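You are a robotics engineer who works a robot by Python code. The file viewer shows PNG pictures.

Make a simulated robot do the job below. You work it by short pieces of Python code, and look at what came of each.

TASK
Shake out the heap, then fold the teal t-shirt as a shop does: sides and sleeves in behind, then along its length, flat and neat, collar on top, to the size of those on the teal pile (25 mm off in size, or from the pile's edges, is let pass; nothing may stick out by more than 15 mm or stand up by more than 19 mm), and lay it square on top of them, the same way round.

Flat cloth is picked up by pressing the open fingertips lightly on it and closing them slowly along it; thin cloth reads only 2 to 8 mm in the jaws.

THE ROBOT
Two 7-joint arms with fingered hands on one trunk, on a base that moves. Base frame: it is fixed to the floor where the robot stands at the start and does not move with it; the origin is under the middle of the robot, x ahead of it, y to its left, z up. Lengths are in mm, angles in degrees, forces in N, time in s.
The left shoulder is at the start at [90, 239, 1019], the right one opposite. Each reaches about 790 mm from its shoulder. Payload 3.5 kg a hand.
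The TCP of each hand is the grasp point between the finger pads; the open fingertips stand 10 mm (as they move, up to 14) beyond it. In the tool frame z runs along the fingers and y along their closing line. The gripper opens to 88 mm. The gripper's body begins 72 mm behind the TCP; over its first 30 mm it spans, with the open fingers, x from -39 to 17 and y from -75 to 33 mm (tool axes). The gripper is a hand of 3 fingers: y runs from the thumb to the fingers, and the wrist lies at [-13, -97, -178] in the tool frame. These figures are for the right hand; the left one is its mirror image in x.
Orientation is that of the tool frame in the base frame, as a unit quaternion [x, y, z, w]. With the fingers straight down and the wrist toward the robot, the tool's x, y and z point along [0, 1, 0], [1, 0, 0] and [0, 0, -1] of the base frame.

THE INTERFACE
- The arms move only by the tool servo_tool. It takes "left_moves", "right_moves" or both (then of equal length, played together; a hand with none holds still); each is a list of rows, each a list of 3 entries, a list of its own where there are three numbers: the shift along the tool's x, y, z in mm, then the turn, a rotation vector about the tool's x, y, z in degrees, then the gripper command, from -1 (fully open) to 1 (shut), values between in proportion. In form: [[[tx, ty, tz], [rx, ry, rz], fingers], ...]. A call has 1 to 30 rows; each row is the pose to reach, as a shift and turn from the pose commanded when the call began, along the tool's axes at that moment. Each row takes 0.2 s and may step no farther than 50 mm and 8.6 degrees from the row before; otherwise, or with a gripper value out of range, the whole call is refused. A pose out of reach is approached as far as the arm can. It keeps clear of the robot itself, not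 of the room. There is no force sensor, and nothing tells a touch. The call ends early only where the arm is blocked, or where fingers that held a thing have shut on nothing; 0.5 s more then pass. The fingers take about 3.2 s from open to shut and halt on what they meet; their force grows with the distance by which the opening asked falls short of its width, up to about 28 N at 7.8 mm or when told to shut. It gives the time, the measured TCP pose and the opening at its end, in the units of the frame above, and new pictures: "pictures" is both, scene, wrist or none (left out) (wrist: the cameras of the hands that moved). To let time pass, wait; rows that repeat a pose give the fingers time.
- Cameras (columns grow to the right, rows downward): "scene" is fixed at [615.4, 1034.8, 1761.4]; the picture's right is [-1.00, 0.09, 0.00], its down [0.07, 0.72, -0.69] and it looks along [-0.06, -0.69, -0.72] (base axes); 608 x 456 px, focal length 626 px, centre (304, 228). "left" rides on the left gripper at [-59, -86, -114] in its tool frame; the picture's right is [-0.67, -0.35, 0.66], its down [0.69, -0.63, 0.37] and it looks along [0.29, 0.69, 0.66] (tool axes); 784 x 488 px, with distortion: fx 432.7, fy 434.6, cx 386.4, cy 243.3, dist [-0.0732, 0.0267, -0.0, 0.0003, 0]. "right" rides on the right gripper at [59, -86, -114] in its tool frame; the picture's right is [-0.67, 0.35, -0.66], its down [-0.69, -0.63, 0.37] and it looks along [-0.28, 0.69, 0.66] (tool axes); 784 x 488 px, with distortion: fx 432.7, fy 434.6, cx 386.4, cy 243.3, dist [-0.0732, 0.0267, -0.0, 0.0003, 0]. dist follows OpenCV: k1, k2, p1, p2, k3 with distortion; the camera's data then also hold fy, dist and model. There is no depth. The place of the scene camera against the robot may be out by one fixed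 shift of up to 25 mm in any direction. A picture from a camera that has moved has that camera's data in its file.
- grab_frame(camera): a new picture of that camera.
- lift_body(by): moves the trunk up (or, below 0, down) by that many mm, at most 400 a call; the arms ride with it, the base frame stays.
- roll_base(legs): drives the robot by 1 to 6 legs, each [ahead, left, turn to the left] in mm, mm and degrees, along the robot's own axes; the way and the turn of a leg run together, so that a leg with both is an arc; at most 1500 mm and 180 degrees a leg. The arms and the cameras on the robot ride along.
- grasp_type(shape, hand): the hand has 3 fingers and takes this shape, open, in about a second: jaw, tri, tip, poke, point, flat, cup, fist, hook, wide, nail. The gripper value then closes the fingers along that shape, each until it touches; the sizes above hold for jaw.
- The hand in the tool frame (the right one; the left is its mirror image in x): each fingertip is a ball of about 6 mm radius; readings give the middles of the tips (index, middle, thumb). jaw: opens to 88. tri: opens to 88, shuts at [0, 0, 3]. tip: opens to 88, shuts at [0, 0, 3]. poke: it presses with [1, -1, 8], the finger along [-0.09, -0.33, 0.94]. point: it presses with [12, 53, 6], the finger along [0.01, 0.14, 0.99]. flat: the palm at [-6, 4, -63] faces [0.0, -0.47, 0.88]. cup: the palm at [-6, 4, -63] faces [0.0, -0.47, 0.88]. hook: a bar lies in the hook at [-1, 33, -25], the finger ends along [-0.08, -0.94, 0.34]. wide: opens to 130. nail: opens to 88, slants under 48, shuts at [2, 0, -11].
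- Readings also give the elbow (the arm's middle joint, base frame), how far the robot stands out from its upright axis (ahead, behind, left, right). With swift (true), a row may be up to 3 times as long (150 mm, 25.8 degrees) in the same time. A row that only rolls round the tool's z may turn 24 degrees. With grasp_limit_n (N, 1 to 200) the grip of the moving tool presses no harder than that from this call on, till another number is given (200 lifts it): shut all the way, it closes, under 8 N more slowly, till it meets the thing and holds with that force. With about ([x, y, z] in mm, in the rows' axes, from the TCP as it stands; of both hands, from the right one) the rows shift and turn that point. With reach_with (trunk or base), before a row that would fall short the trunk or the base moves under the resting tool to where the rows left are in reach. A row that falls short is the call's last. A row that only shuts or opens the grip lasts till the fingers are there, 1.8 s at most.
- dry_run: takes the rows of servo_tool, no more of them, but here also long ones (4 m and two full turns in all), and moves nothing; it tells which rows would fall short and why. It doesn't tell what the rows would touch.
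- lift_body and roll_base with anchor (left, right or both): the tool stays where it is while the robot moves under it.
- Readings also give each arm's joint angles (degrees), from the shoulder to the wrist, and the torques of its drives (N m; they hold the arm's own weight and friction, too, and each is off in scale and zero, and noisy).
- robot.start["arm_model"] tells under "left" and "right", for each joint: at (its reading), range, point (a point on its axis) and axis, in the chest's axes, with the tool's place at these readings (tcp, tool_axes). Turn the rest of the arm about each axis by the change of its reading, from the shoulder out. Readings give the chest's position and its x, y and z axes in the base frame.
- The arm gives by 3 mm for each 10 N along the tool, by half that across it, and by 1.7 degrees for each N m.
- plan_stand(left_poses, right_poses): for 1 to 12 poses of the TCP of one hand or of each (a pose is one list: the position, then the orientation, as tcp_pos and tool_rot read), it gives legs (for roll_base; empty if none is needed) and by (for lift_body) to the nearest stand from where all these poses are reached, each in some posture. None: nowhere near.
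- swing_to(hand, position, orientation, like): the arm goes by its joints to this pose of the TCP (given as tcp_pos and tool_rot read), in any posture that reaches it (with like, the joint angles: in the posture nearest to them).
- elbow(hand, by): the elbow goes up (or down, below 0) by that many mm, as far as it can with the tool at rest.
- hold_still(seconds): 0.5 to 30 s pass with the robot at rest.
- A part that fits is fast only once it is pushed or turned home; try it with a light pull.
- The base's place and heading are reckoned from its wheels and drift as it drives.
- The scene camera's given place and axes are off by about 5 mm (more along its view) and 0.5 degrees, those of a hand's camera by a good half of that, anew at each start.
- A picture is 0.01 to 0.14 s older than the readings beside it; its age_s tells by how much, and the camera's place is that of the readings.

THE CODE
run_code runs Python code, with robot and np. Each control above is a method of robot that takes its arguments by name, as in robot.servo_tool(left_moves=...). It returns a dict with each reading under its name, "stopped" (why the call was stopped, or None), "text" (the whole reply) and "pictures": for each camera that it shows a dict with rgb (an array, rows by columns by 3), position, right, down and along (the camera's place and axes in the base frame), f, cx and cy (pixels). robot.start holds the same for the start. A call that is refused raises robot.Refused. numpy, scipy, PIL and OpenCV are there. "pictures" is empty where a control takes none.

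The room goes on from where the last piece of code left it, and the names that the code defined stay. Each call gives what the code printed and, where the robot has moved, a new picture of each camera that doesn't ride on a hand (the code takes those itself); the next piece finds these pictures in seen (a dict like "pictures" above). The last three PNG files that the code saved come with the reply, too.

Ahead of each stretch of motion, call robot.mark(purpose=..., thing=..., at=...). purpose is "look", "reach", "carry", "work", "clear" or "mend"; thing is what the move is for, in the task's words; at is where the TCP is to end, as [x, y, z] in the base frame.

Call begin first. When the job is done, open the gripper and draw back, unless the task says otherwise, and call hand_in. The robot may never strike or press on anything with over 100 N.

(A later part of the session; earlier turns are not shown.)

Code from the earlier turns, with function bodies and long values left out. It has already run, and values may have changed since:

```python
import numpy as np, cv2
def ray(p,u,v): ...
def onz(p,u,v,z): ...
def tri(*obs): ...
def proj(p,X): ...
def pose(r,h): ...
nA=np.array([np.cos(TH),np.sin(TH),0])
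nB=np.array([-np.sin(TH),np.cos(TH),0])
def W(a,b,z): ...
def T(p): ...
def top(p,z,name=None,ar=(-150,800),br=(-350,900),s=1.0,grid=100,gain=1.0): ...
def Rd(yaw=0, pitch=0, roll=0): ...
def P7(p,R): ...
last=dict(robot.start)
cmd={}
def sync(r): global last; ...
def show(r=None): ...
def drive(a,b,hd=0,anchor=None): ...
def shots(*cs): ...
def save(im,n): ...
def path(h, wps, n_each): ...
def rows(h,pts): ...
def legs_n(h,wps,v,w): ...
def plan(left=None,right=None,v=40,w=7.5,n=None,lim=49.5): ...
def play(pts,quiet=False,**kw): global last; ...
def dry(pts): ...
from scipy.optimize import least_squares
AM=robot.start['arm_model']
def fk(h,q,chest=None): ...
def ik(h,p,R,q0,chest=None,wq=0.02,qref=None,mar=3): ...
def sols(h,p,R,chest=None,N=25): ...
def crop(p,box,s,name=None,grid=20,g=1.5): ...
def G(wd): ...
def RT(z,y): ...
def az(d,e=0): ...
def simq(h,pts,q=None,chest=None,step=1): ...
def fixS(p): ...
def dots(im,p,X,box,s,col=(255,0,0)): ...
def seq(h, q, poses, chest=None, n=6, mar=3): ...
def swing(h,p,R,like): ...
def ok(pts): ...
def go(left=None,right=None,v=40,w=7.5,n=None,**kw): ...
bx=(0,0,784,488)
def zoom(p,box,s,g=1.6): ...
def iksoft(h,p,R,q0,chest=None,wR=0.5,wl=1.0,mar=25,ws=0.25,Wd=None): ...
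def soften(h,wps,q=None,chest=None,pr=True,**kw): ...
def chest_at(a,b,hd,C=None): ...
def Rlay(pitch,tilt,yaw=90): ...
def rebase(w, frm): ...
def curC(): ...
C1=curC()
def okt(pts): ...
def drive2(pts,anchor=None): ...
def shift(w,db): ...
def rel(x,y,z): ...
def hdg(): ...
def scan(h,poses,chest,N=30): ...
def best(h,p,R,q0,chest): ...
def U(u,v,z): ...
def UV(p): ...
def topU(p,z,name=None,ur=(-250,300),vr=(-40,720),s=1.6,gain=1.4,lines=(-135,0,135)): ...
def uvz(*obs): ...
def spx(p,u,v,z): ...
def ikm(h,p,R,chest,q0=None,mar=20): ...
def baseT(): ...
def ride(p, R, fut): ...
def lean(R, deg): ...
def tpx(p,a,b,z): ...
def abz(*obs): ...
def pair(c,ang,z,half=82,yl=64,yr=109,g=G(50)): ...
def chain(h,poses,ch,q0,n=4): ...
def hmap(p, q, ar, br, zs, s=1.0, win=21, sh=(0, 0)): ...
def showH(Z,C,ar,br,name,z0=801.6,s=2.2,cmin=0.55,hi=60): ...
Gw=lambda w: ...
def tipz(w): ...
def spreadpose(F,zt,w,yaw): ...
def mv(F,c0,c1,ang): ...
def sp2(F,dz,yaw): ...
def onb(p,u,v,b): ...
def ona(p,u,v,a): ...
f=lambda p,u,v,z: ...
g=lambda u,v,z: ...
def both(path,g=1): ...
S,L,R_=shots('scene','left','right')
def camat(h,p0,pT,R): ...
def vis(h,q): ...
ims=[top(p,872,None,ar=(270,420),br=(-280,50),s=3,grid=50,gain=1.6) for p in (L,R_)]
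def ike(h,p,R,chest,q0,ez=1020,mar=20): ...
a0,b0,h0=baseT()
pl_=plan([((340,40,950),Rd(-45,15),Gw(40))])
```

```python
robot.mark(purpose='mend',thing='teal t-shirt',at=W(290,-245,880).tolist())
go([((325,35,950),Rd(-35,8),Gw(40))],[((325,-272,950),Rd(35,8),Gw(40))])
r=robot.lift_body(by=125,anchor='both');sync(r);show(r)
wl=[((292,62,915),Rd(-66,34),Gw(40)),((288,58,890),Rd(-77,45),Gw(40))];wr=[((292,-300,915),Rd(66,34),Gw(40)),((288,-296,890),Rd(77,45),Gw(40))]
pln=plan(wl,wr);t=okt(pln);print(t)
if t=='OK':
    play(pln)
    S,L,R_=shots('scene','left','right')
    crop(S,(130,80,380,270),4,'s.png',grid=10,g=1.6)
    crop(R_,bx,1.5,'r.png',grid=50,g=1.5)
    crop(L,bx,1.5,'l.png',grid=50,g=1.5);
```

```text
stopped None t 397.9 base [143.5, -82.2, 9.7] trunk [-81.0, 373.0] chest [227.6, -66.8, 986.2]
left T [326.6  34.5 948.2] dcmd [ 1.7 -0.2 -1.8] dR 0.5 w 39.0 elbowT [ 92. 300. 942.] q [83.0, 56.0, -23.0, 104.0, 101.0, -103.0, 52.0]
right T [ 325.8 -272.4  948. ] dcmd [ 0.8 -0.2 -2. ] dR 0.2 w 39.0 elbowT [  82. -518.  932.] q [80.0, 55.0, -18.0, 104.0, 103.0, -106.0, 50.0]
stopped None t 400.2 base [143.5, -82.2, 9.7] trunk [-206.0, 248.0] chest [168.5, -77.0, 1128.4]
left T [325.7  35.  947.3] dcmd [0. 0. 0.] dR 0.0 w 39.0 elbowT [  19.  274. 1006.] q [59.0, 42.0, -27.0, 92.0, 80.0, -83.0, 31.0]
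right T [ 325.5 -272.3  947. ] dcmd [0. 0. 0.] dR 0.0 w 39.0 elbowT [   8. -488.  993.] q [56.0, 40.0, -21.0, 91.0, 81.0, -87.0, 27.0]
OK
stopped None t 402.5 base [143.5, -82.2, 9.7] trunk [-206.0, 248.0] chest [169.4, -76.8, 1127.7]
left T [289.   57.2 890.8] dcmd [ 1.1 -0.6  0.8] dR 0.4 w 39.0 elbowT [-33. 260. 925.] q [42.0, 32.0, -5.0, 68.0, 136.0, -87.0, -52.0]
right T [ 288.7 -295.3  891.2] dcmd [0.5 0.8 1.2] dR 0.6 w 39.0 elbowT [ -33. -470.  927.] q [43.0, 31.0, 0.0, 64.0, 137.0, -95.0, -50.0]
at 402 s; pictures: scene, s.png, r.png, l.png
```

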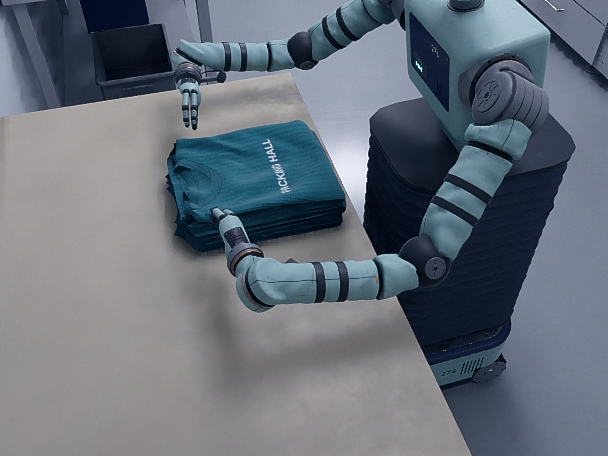

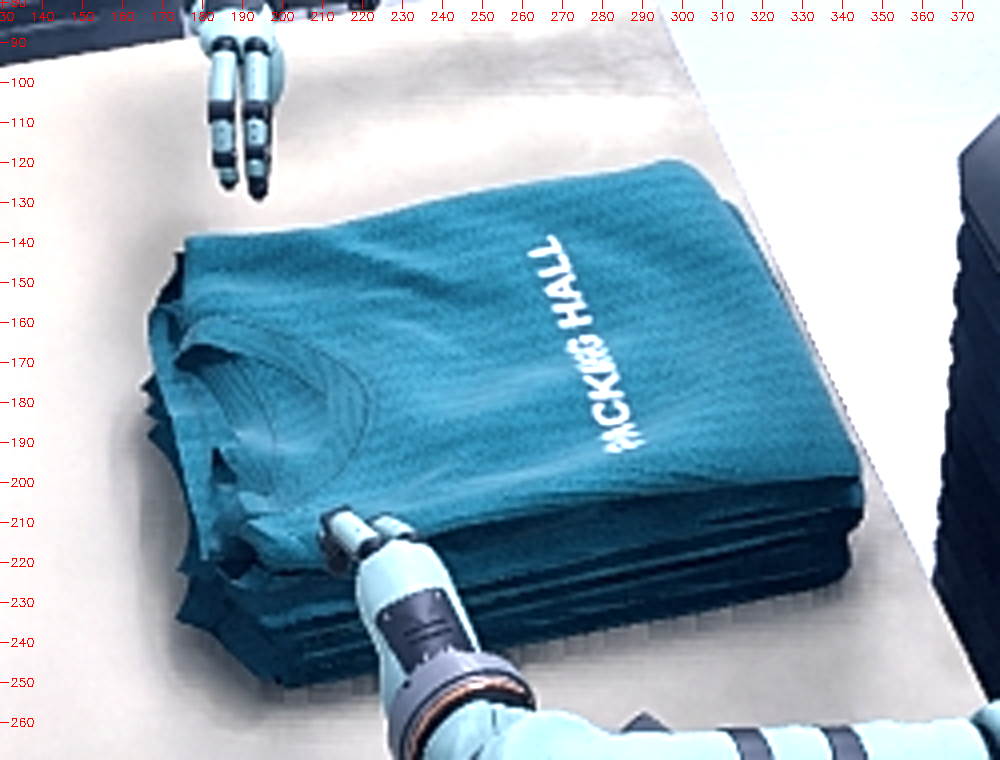

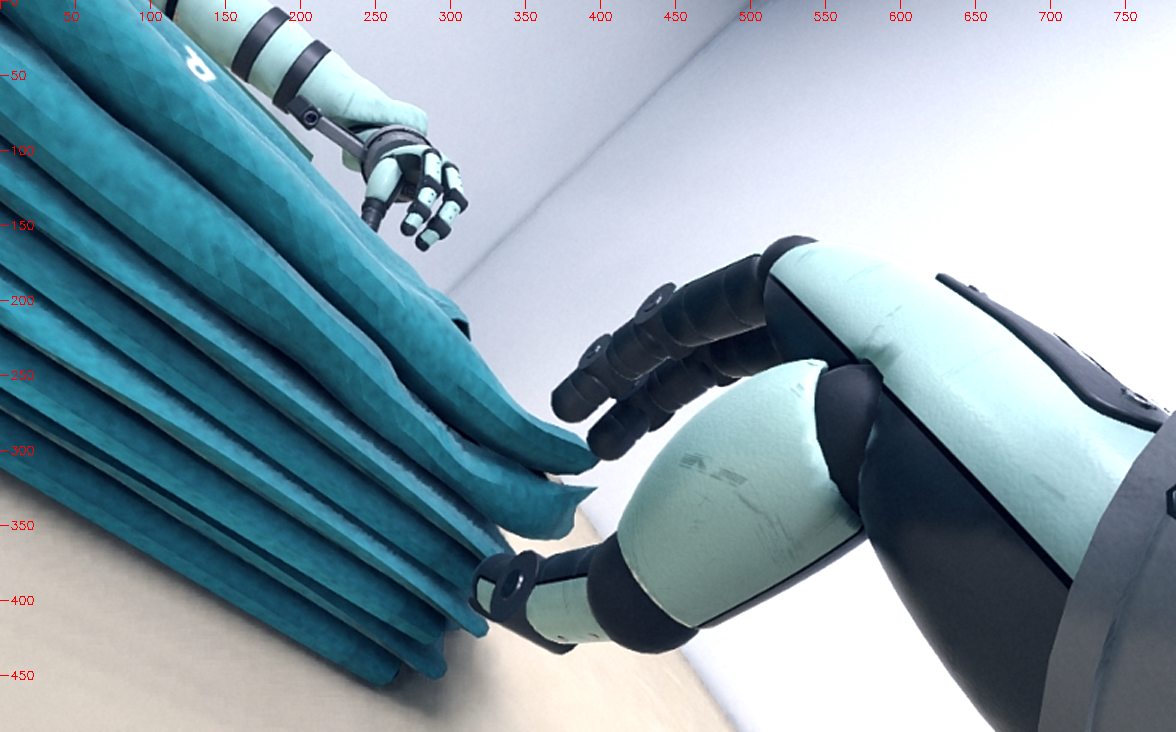

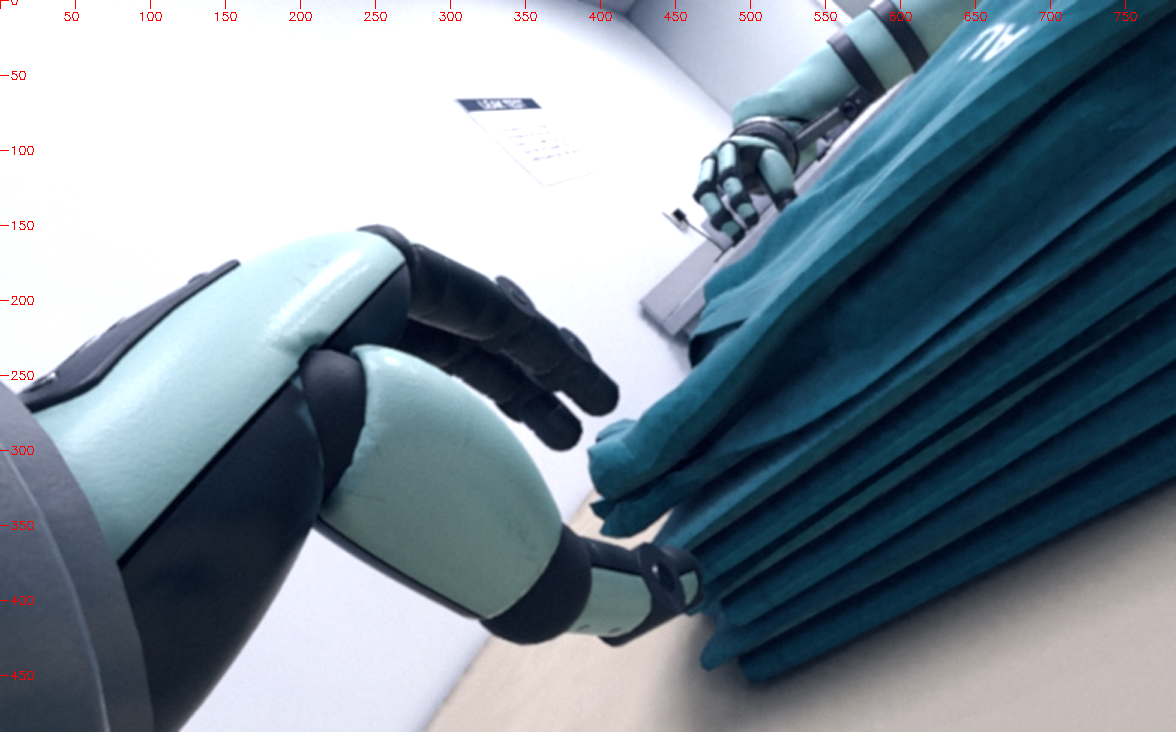

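```python
def side(p,b,ar=(100,390),zr=(795,915),s=4,gain=1.5):
    Zz,Aa=np.meshgrid(np.arange(zr[1],zr[0],-1/s),np.arange(ar[0],ar[1],1/s),indexing='ij')
    X=(Aa[...,None]+425)*nA+b*nB+Zz[...,None]*np.array([0,0,1.]);X=X.reshape(-1,3)
    uv=proj(p,X);dd=X-p['position'];uv[(dd@p['along']<0.55*np.linalg.norm(dd,axis=1))]=-10
    uv=uv.reshape(Aa.shape+(2,)).astype(np.float32)
    im=np.clip(cv2.remap(p['rgb'],uv[...,0],uv[...,1],cv2.INTER_CUBIC)*float(gain),0,255).astype(np.uint8);ov=im.copy()
    for z in range(800,960,10): cv2.line(ov,(0,int((zr[1]-z)*s)),(9999,int((zr[1]-z)*s)),(255,255,0),1)
    for a in range(-100,500,25): cv2.line(ov,(int((a-ar[0])*s),0),(int((a-ar[0])*s),9999),(255,255,0),1)
    im=cv2.addWeighted(im,.8,ov,.2,0)
    for z in range(800,960,10): cv2.putText(im,str(z),(2,int((zr[1]-z)*s)+4),0,.4,(255,60,60),1)
    for a in range(-100,500,25): cv2.putText(im,str(a),(int((a-ar[0])*s)+2,12),0,.4,(255,60,60),1)
    return im
print(T(L['position']).round(),T(R_['position']).round())
save(np.vstack([side(L,10,gain=2.2),side(R_,-247,gain=1.3)]),'l.png')
top(S,880,'s.png',ar=(0,420),br=(-290,90),s=2.5,grid=50,gain=1.5);
```

```text
[200. 182. 911.] [ 200. -420.  909.]
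at 402 s; pictures: l.png, s.png
```

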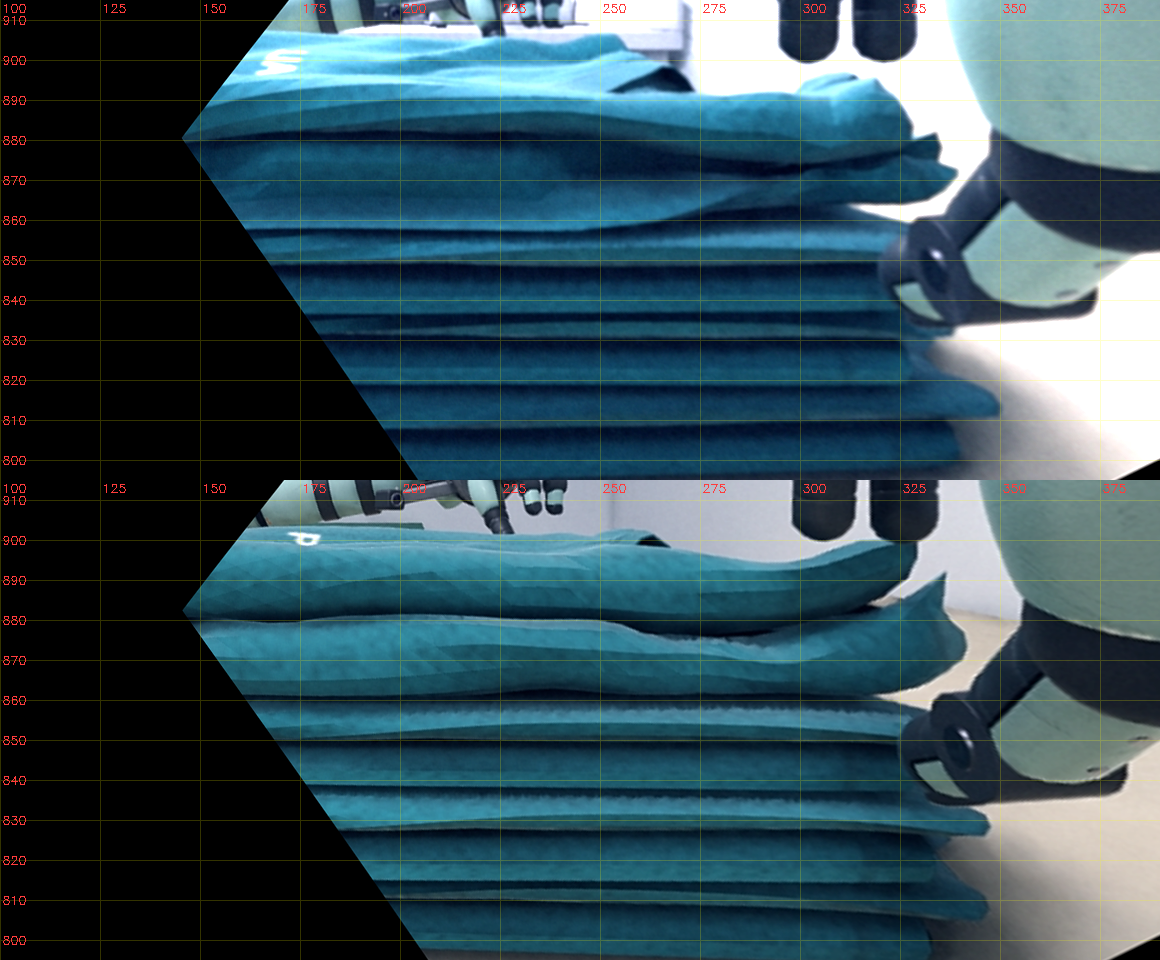

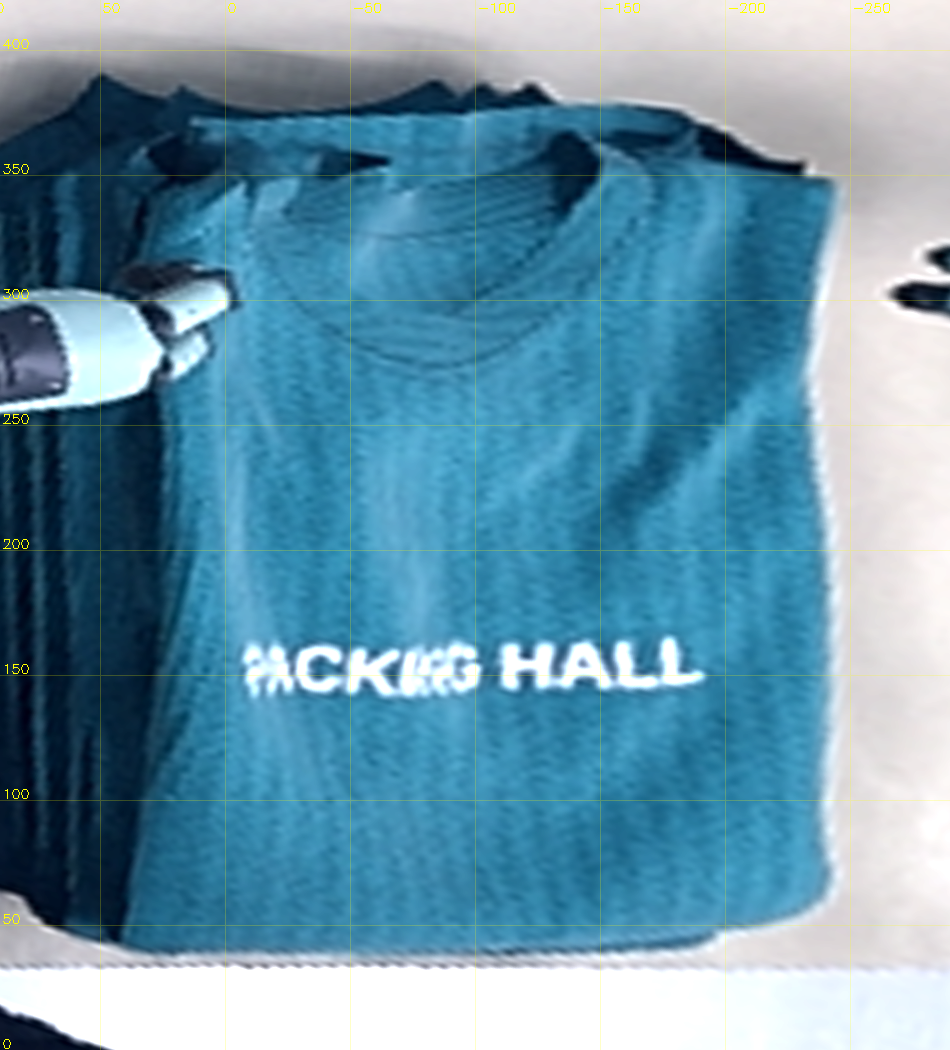

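```python
p,R=pose(last,'right')
for t,(u,v) in zip(last['right_fingertips'][:2],((194,126),(186.5,124))):
    x=T(p+R.apply(t));print(x.round(),T(onz(S,u,v,x[2])).round())
def thumbpose(Tt,w,R): return (tuple(T(W(*Tt)-R.apply([0,-(w/2+5.5),3]))),R,Gw(w))
RLs,RRs=Rd(-78,47),Rd(78,47)
wl=[thumbpose((285,30,874),40,RLs),thumbpose((291,-9,874),40,RLs)];wr=[thumbpose((285,-268,876),40,RRs),thumbpose((291,-229,876),40,RRs)]
pln=plan(wl,wr,n=[3,4]);t=okt(pln);print(t)
if t=='OK':
    play(pln)
    S,L,R_=shots('scene','left','right')
    crop(S,(150,100,300,260),6,'s.png',grid=10,g=1.8)
    crop(R_,(150,130,520,400),3,'r.png',grid=50,g=1.5)
    crop(L,(260,130,630,400),3,'l.png',grid=50,g=2.2);
```

```text
[ 288. -275.  909.] [ 303. -242.  909.]
[ 303. -277.  908.] [ 318. -255.  908.]
OK
stopped None t 404.2 base [143.5, -82.2, 9.7] trunk [-206.0, 248.0] chest [169.1, -76.9, 1127.7]
left T [295.8 -24.7 895.2] dcmd [ 1.8 -0.5  0.5] dR 0.5 w 39.3 elbowT [-18. 218. 918.] q [45.0, 24.0, -8.0, 69.0, 128.0, -80.0, -52.0]
right T [ 294.6 -213.6  897.7] dcmd [0.3 0.6 1. ] dR 0.2 w 39.3 elbowT [ -22. -430.  917.] q [45.0, 23.0, -3.0, 68.0, 129.0, -87.0, -50.0]
at 404 s; pictures: scene, s.png, r.png, l.png
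```

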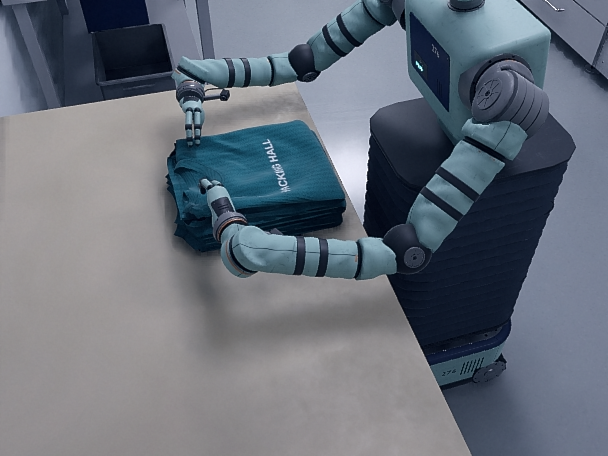

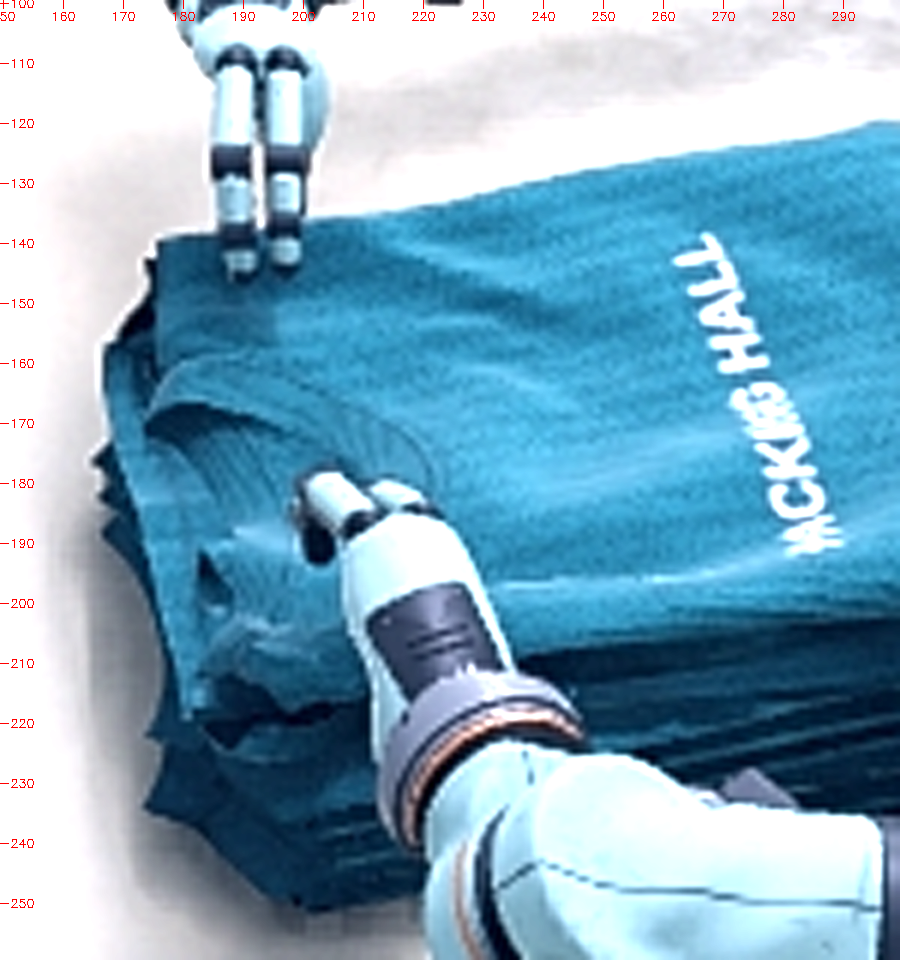

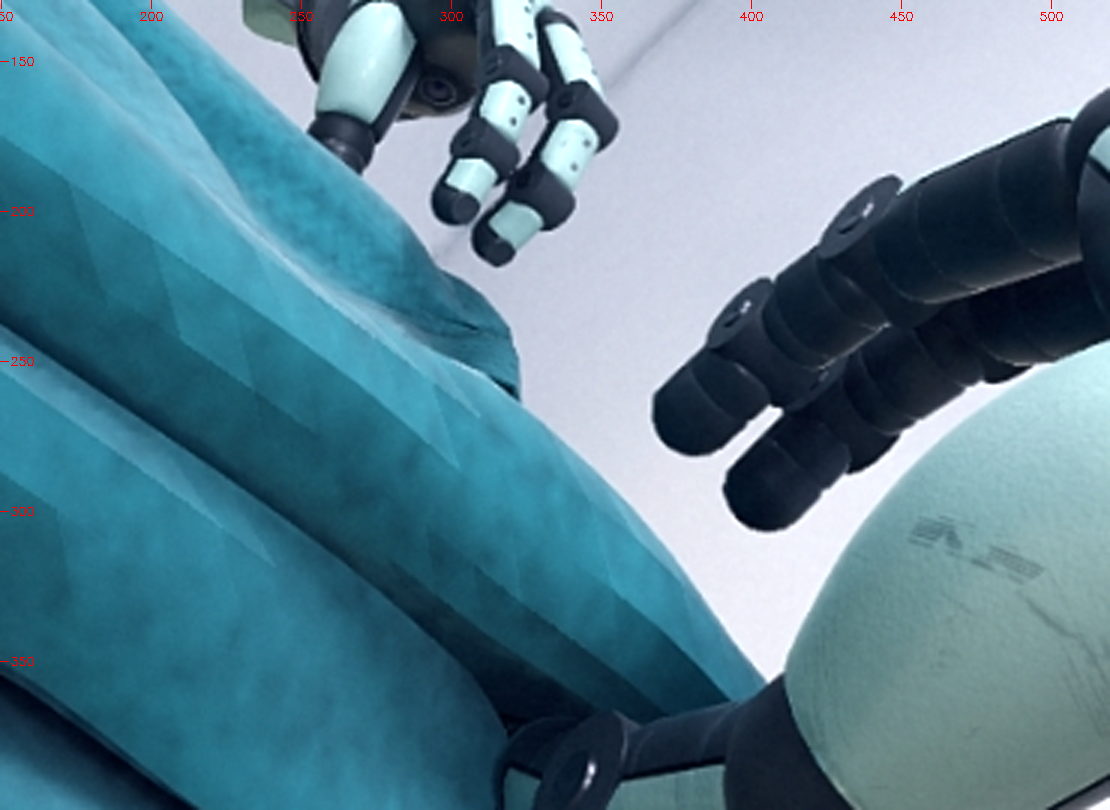

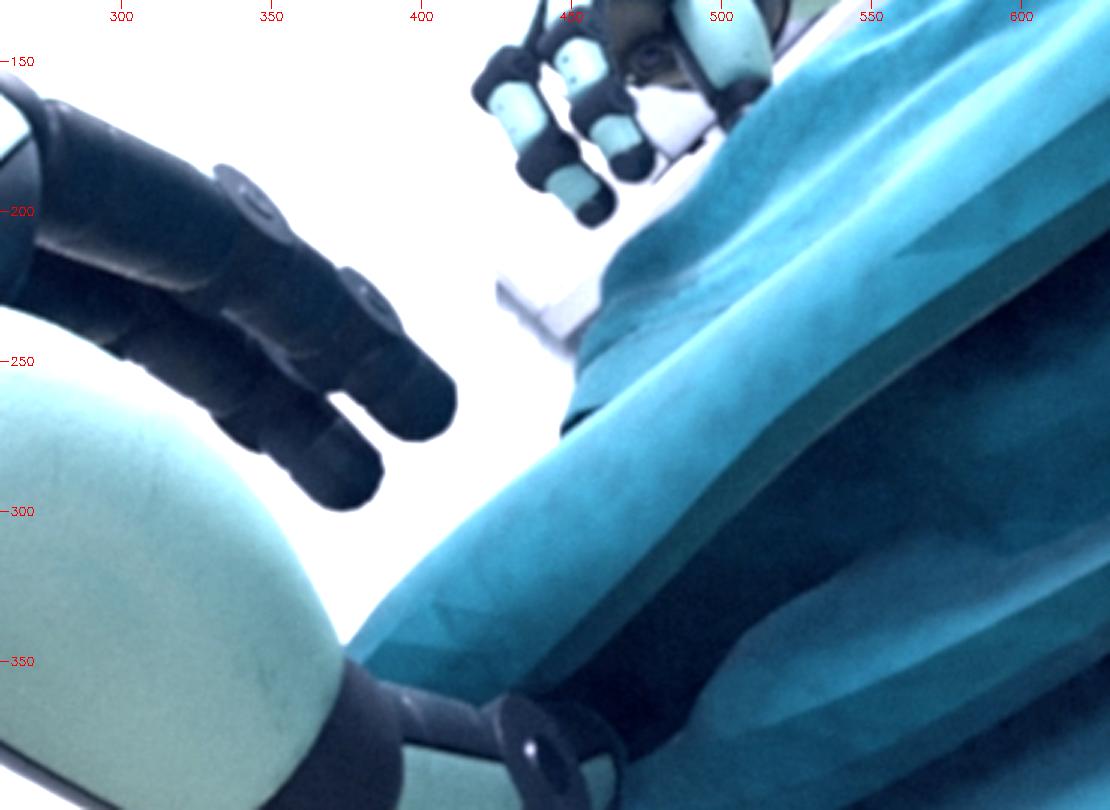

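```python
wl=[thumbpose((291,-12,879),6,RLs)];wr=[thumbpose((291,-226,881),6,RRs)]
go(wl,wr,n=[7],quiet=True)
go([(None,None,1)],[(None,None,1)],n=[1])
S,L,R_=shots('scene','left','right')
crop(S,(150,100,300,260),6,'s.png',grid=10,g=1.8)
crop(R_,bx,1.4,'r.png',grid=50,g=1.4)
crop(L,bx,1.4,'l.png',grid=50,g=2.0);
```

```text
stopped None t 407.9 base [143.5, -82.2, 9.7] trunk [-206.0, 248.0] chest [169.0, -76.8, 1127.7]
left T [293.  -15.7 888. ] dcmd [1.2 0.1 0.7] dR 0.5 w 1.8 elbowT [-23. 222. 915.] q [44.0, 24.0, -8.0, 69.0, 130.0, -81.0, -53.0]
right T [ 292.4 -222.3  890.8] dcmd [0.6 0.3 1.5] dR 0.2 w 0.0 elbowT [ -25. -434.  915.] q [44.0, 24.0, -2.0, 67.0, 130.0, -88.0, -51.0]
at 408 s; pictures: scene, s.png, r.png, l.png
```

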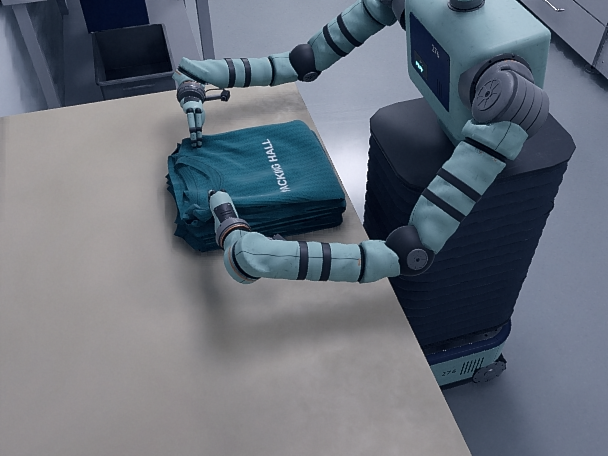

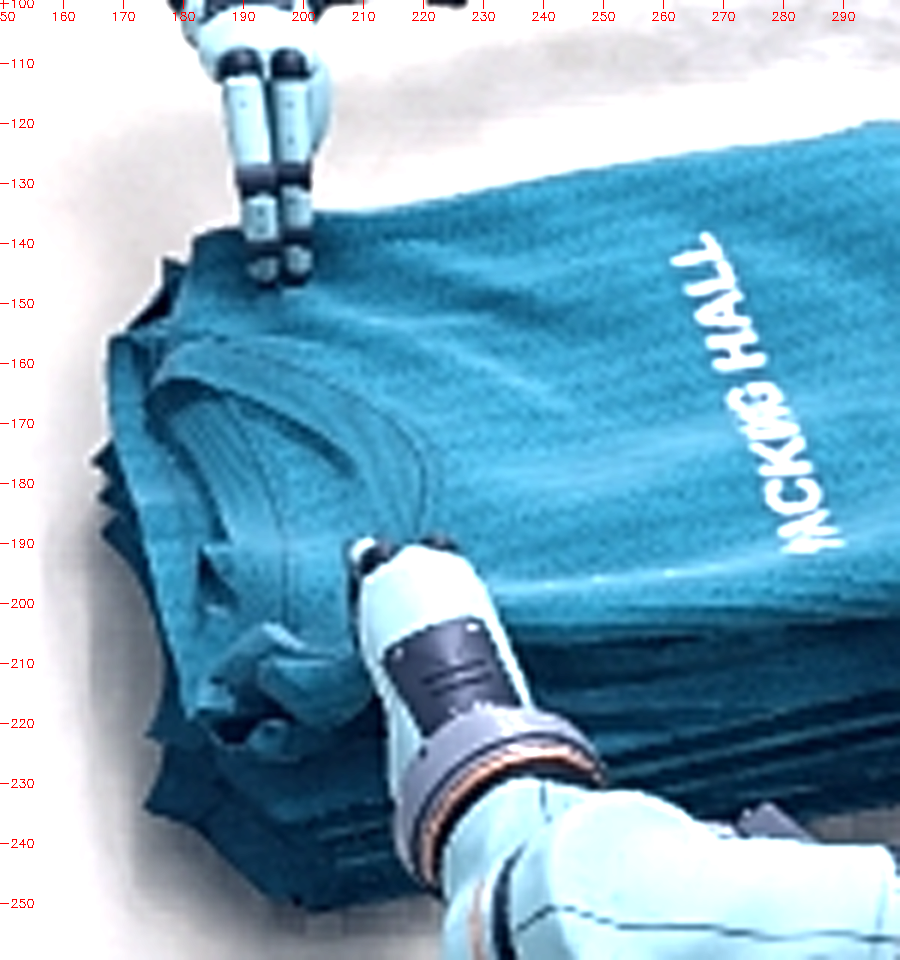

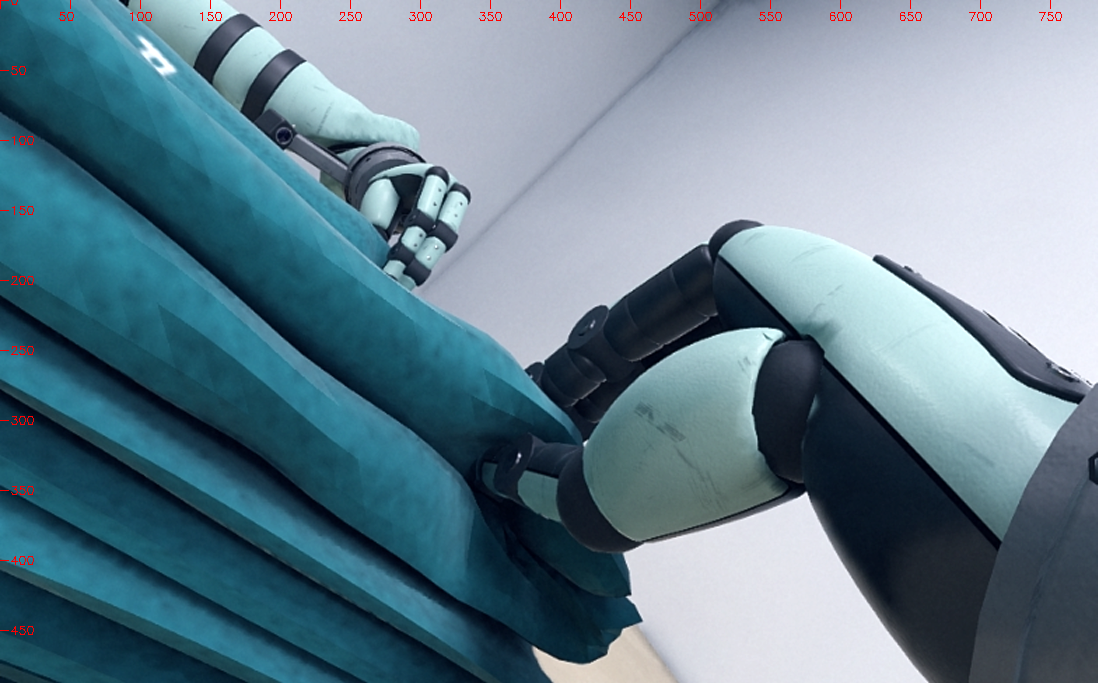

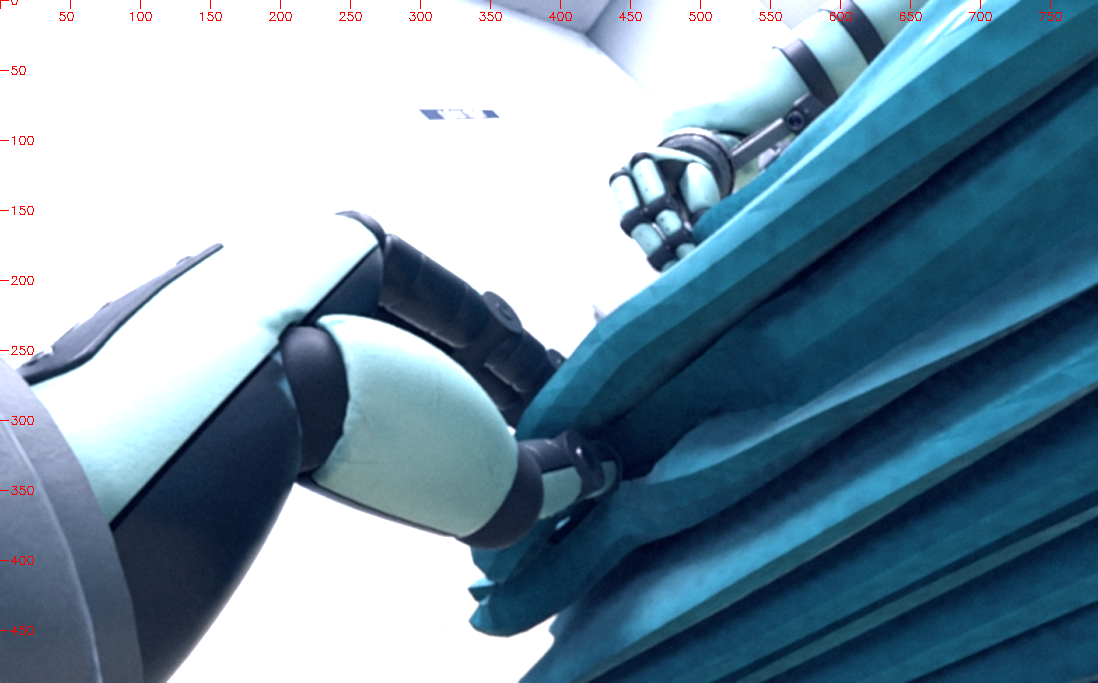

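```python
pL=T(cmd['left'][0]);pR=T(cmd['right'][0])
wl=[(tuple(pL+[3,4,30]),RLs,1),(tuple(pL+[41,6,32]),RLs,1)];wr=[(tuple(pR+[3,-2,30]),RRs,1),(tuple(pR+[33,-3,32]),RRs,1)]
pln=plan(wl,wr,n=[3,5]);t=okt(pln);print(t)
if t=='OK':
    play(pln)
    S,L,R_=shots('scene','left','right')
    crop(S,(130,80,380,270),4,'s.png',grid=10,g=1.7)
    crop(R_,bx,1.4,'r.png',grid=50,g=1.4)
    crop(L,bx,1.4,'l.png',grid=50,g=2.0);
```

```text
OK
stopped None t 410.4 base [143.5, -82.2, 9.7] trunk [-206.0, 248.0] chest [169.6, -76.7, 1127.7]
left T [334.4 -10.1 919.7] dcmd [ 1.7 -0.3  0.4] dR 0.4 w 2.1 elbowT [ 16. 210. 953.] q [54.0, 25.0, -7.0, 57.0, 132.0, -85.0, -54.0]
right T [ 325.  -225.   922.6] dcmd [0.1 0.5 1.3] dR 0.2 w 0.0 elbowT [   7. -427.  947.] q [52.0, 25.0, -2.0, 58.0, 132.0, -90.0, -51.0]
at 411 s; pictures: scene, s.png, r.png, l.png
```

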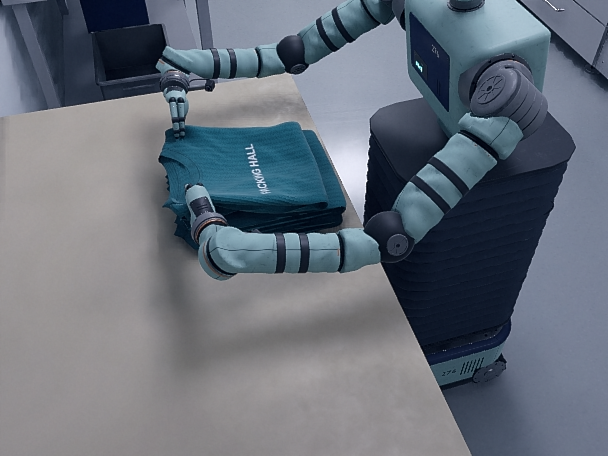

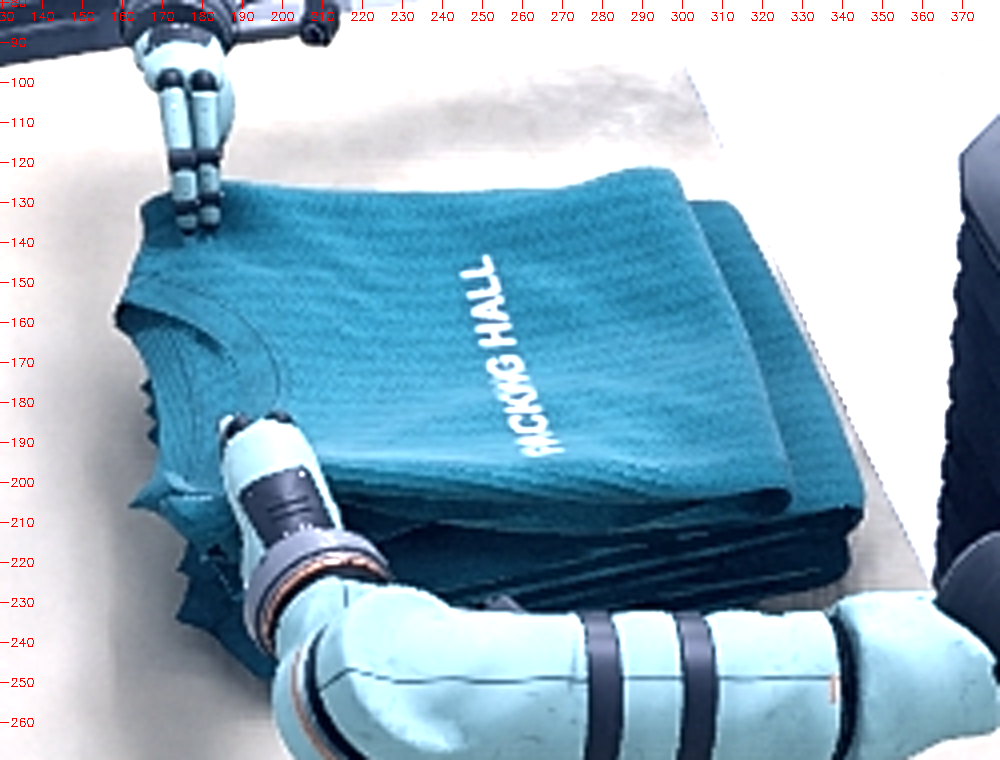

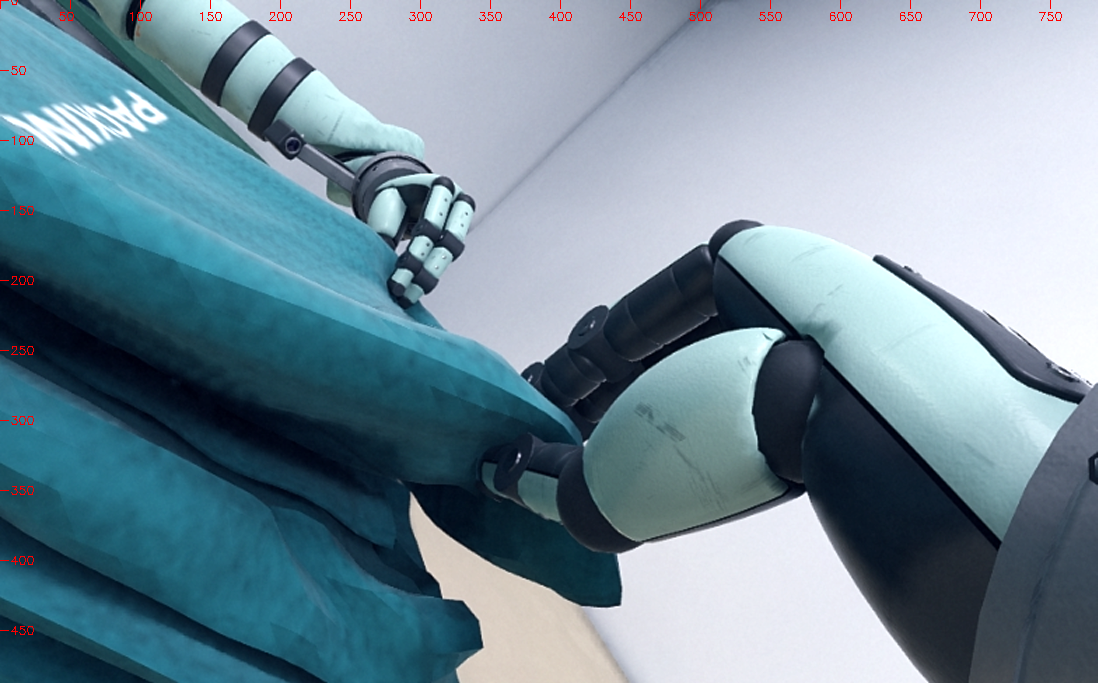

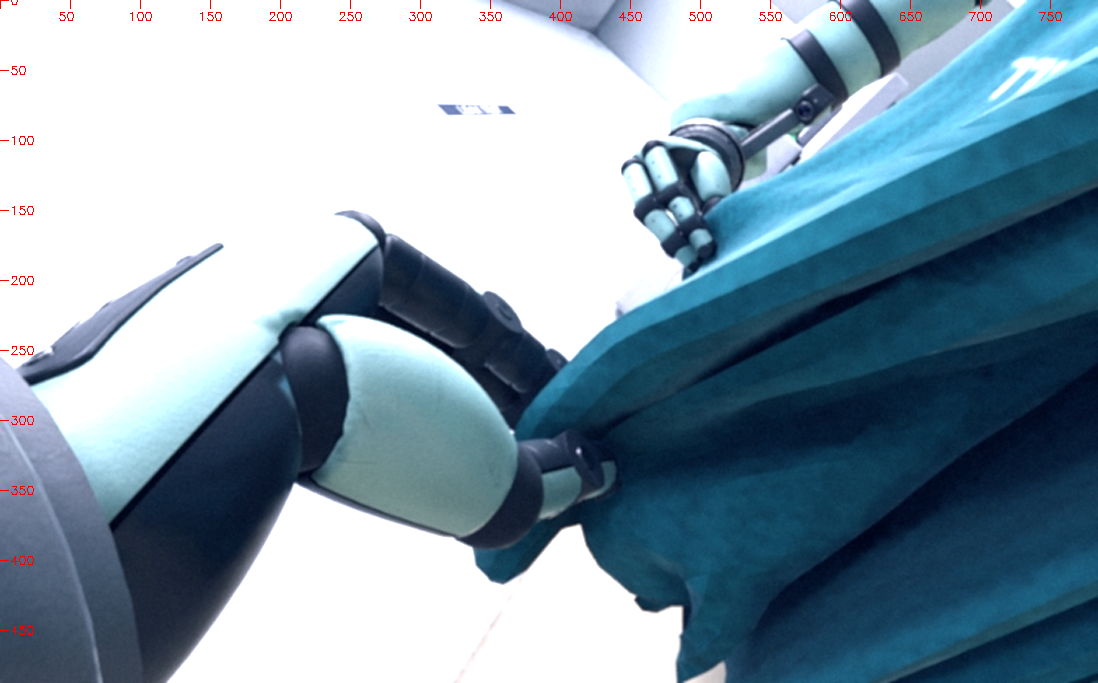

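```python
TL=T(cmd['left'][0]+RLs.apply([0,-6.5,3]));print(TL.round())
go([thumbpose(tuple(TL),22,RLs)],n=[5])
S,L=shots('scene','left')
crop(S,(130,80,380,270),4,'s.png',grid=10,g=1.7)
crop(L,bx,1.4,'l.png',grid=50,g=2.0);
```

```text
[332.  -7. 912.]
stopped None t 412.4 base [143.5, -82.2, 9.7] trunk [-206.0, 248.0] chest [169.4, -76.8, 1127.7]
left T [335.3 -16.4 926.8] dcmd [1.2 0.  0.2] dR 0.5 w 23.4 elbowT [ 17. 209. 954.] q [55.0, 24.0, -7.0, 58.0, 131.0, -84.0, -53.0]
right T [ 325.1 -224.9  922.8] dcmd [0.2 0.6 1.5] dR 0.2 w 0.0 elbowT [   7. -427.  947.] q [53.0, 25.0, -2.0, 58.0, 132.0, -90.0, -51.0]
at 413 s; pictures: scene, s.png, l.png
```

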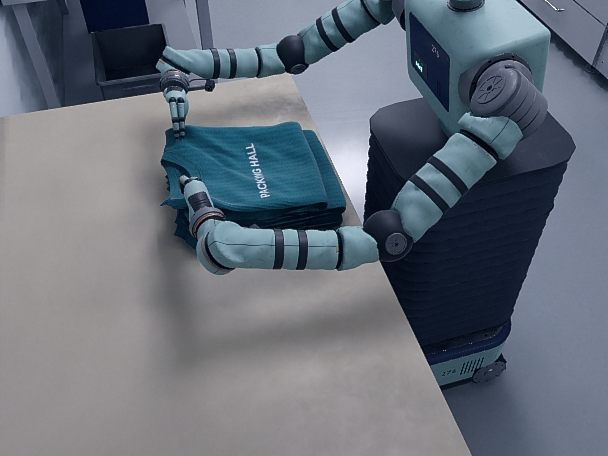

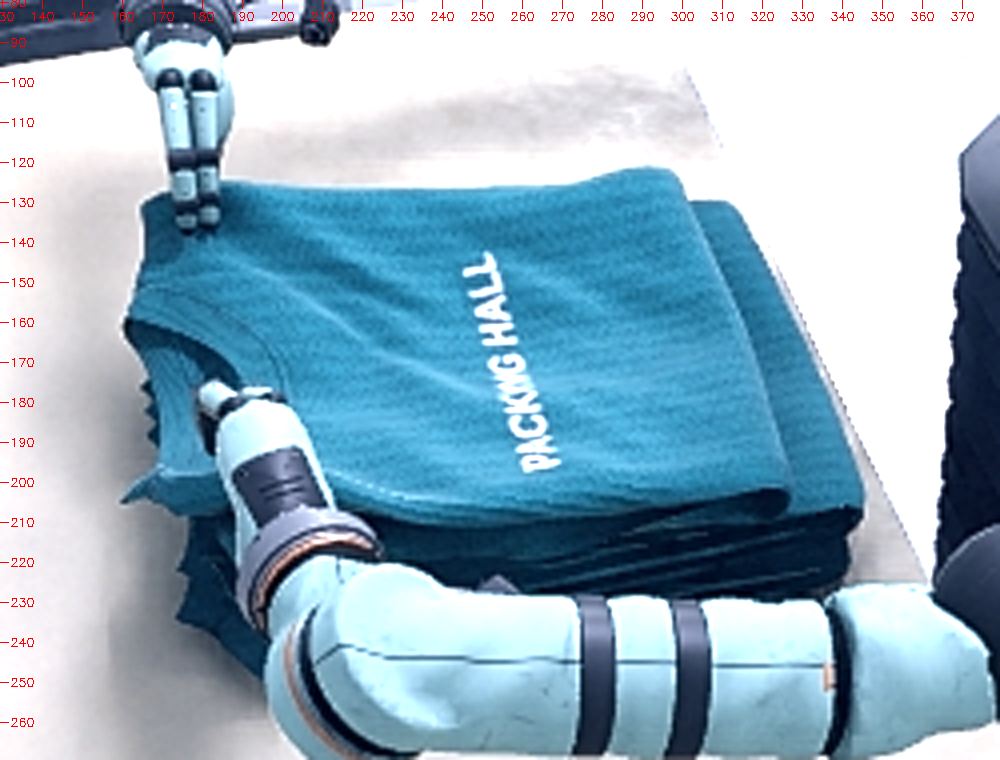

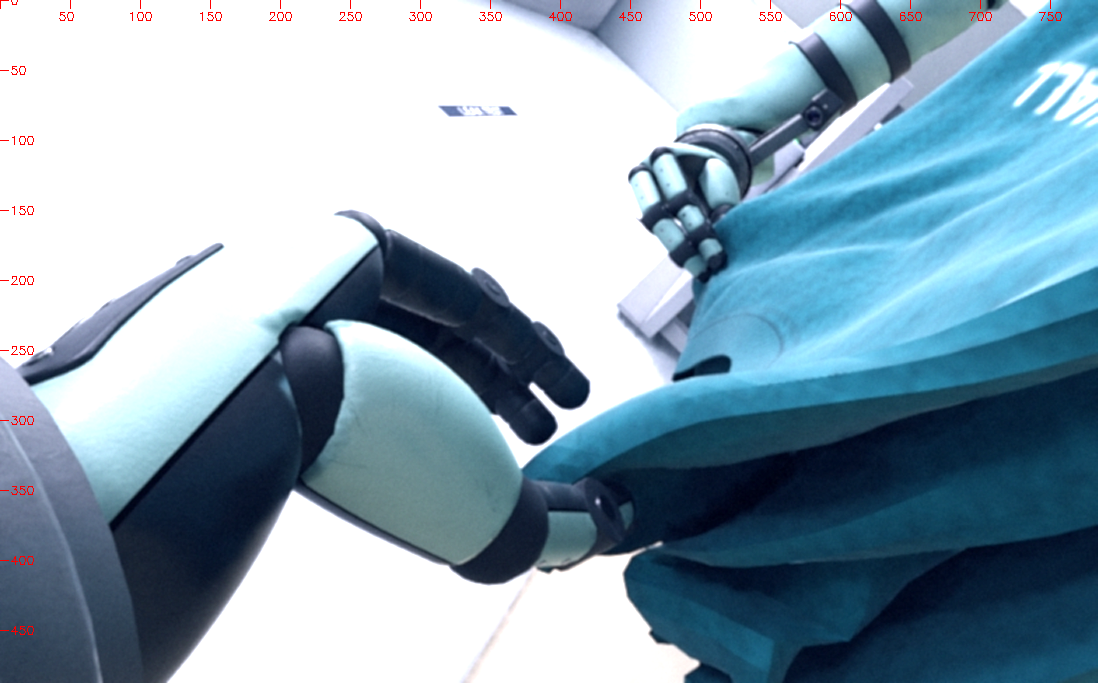

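```python
go([thumbpose(tuple(TL+[0,-4,0]),4,RLs)],n=[4],quiet=True)
go([(None,None,1)],n=[1])
S,L=shots('scene','left')
crop(S,(130,80,380,270),4,'s.png',grid=10,g=1.7)
crop(L,bx,1.4,'l.png',grid=50,g=2.0);
```

```text
stopped None t 415.6 base [143.5, -82.2, 9.7] trunk [-206.0, 248.0] chest [169.4, -76.8, 1127.7]
left T [334.1 -14.4 920.3] dcmd [1.3 0.1 0.3] dR 0.5 w 3.6 elbowT [ 16. 209. 952.] q [54.0, 24.0, -7.0, 57.0, 132.0, -84.0, -54.0]
right T [ 325.1 -224.9  922.8] dcmd [0.2 0.6 1.5] dR 0.2 w 0.0 elbowT [   7. -427.  947.] q [53.0, 25.0, -2.0, 58.0, 132.0, -90.0, -51.0]
at 416 s; pictures: scene, s.png, l.png
```

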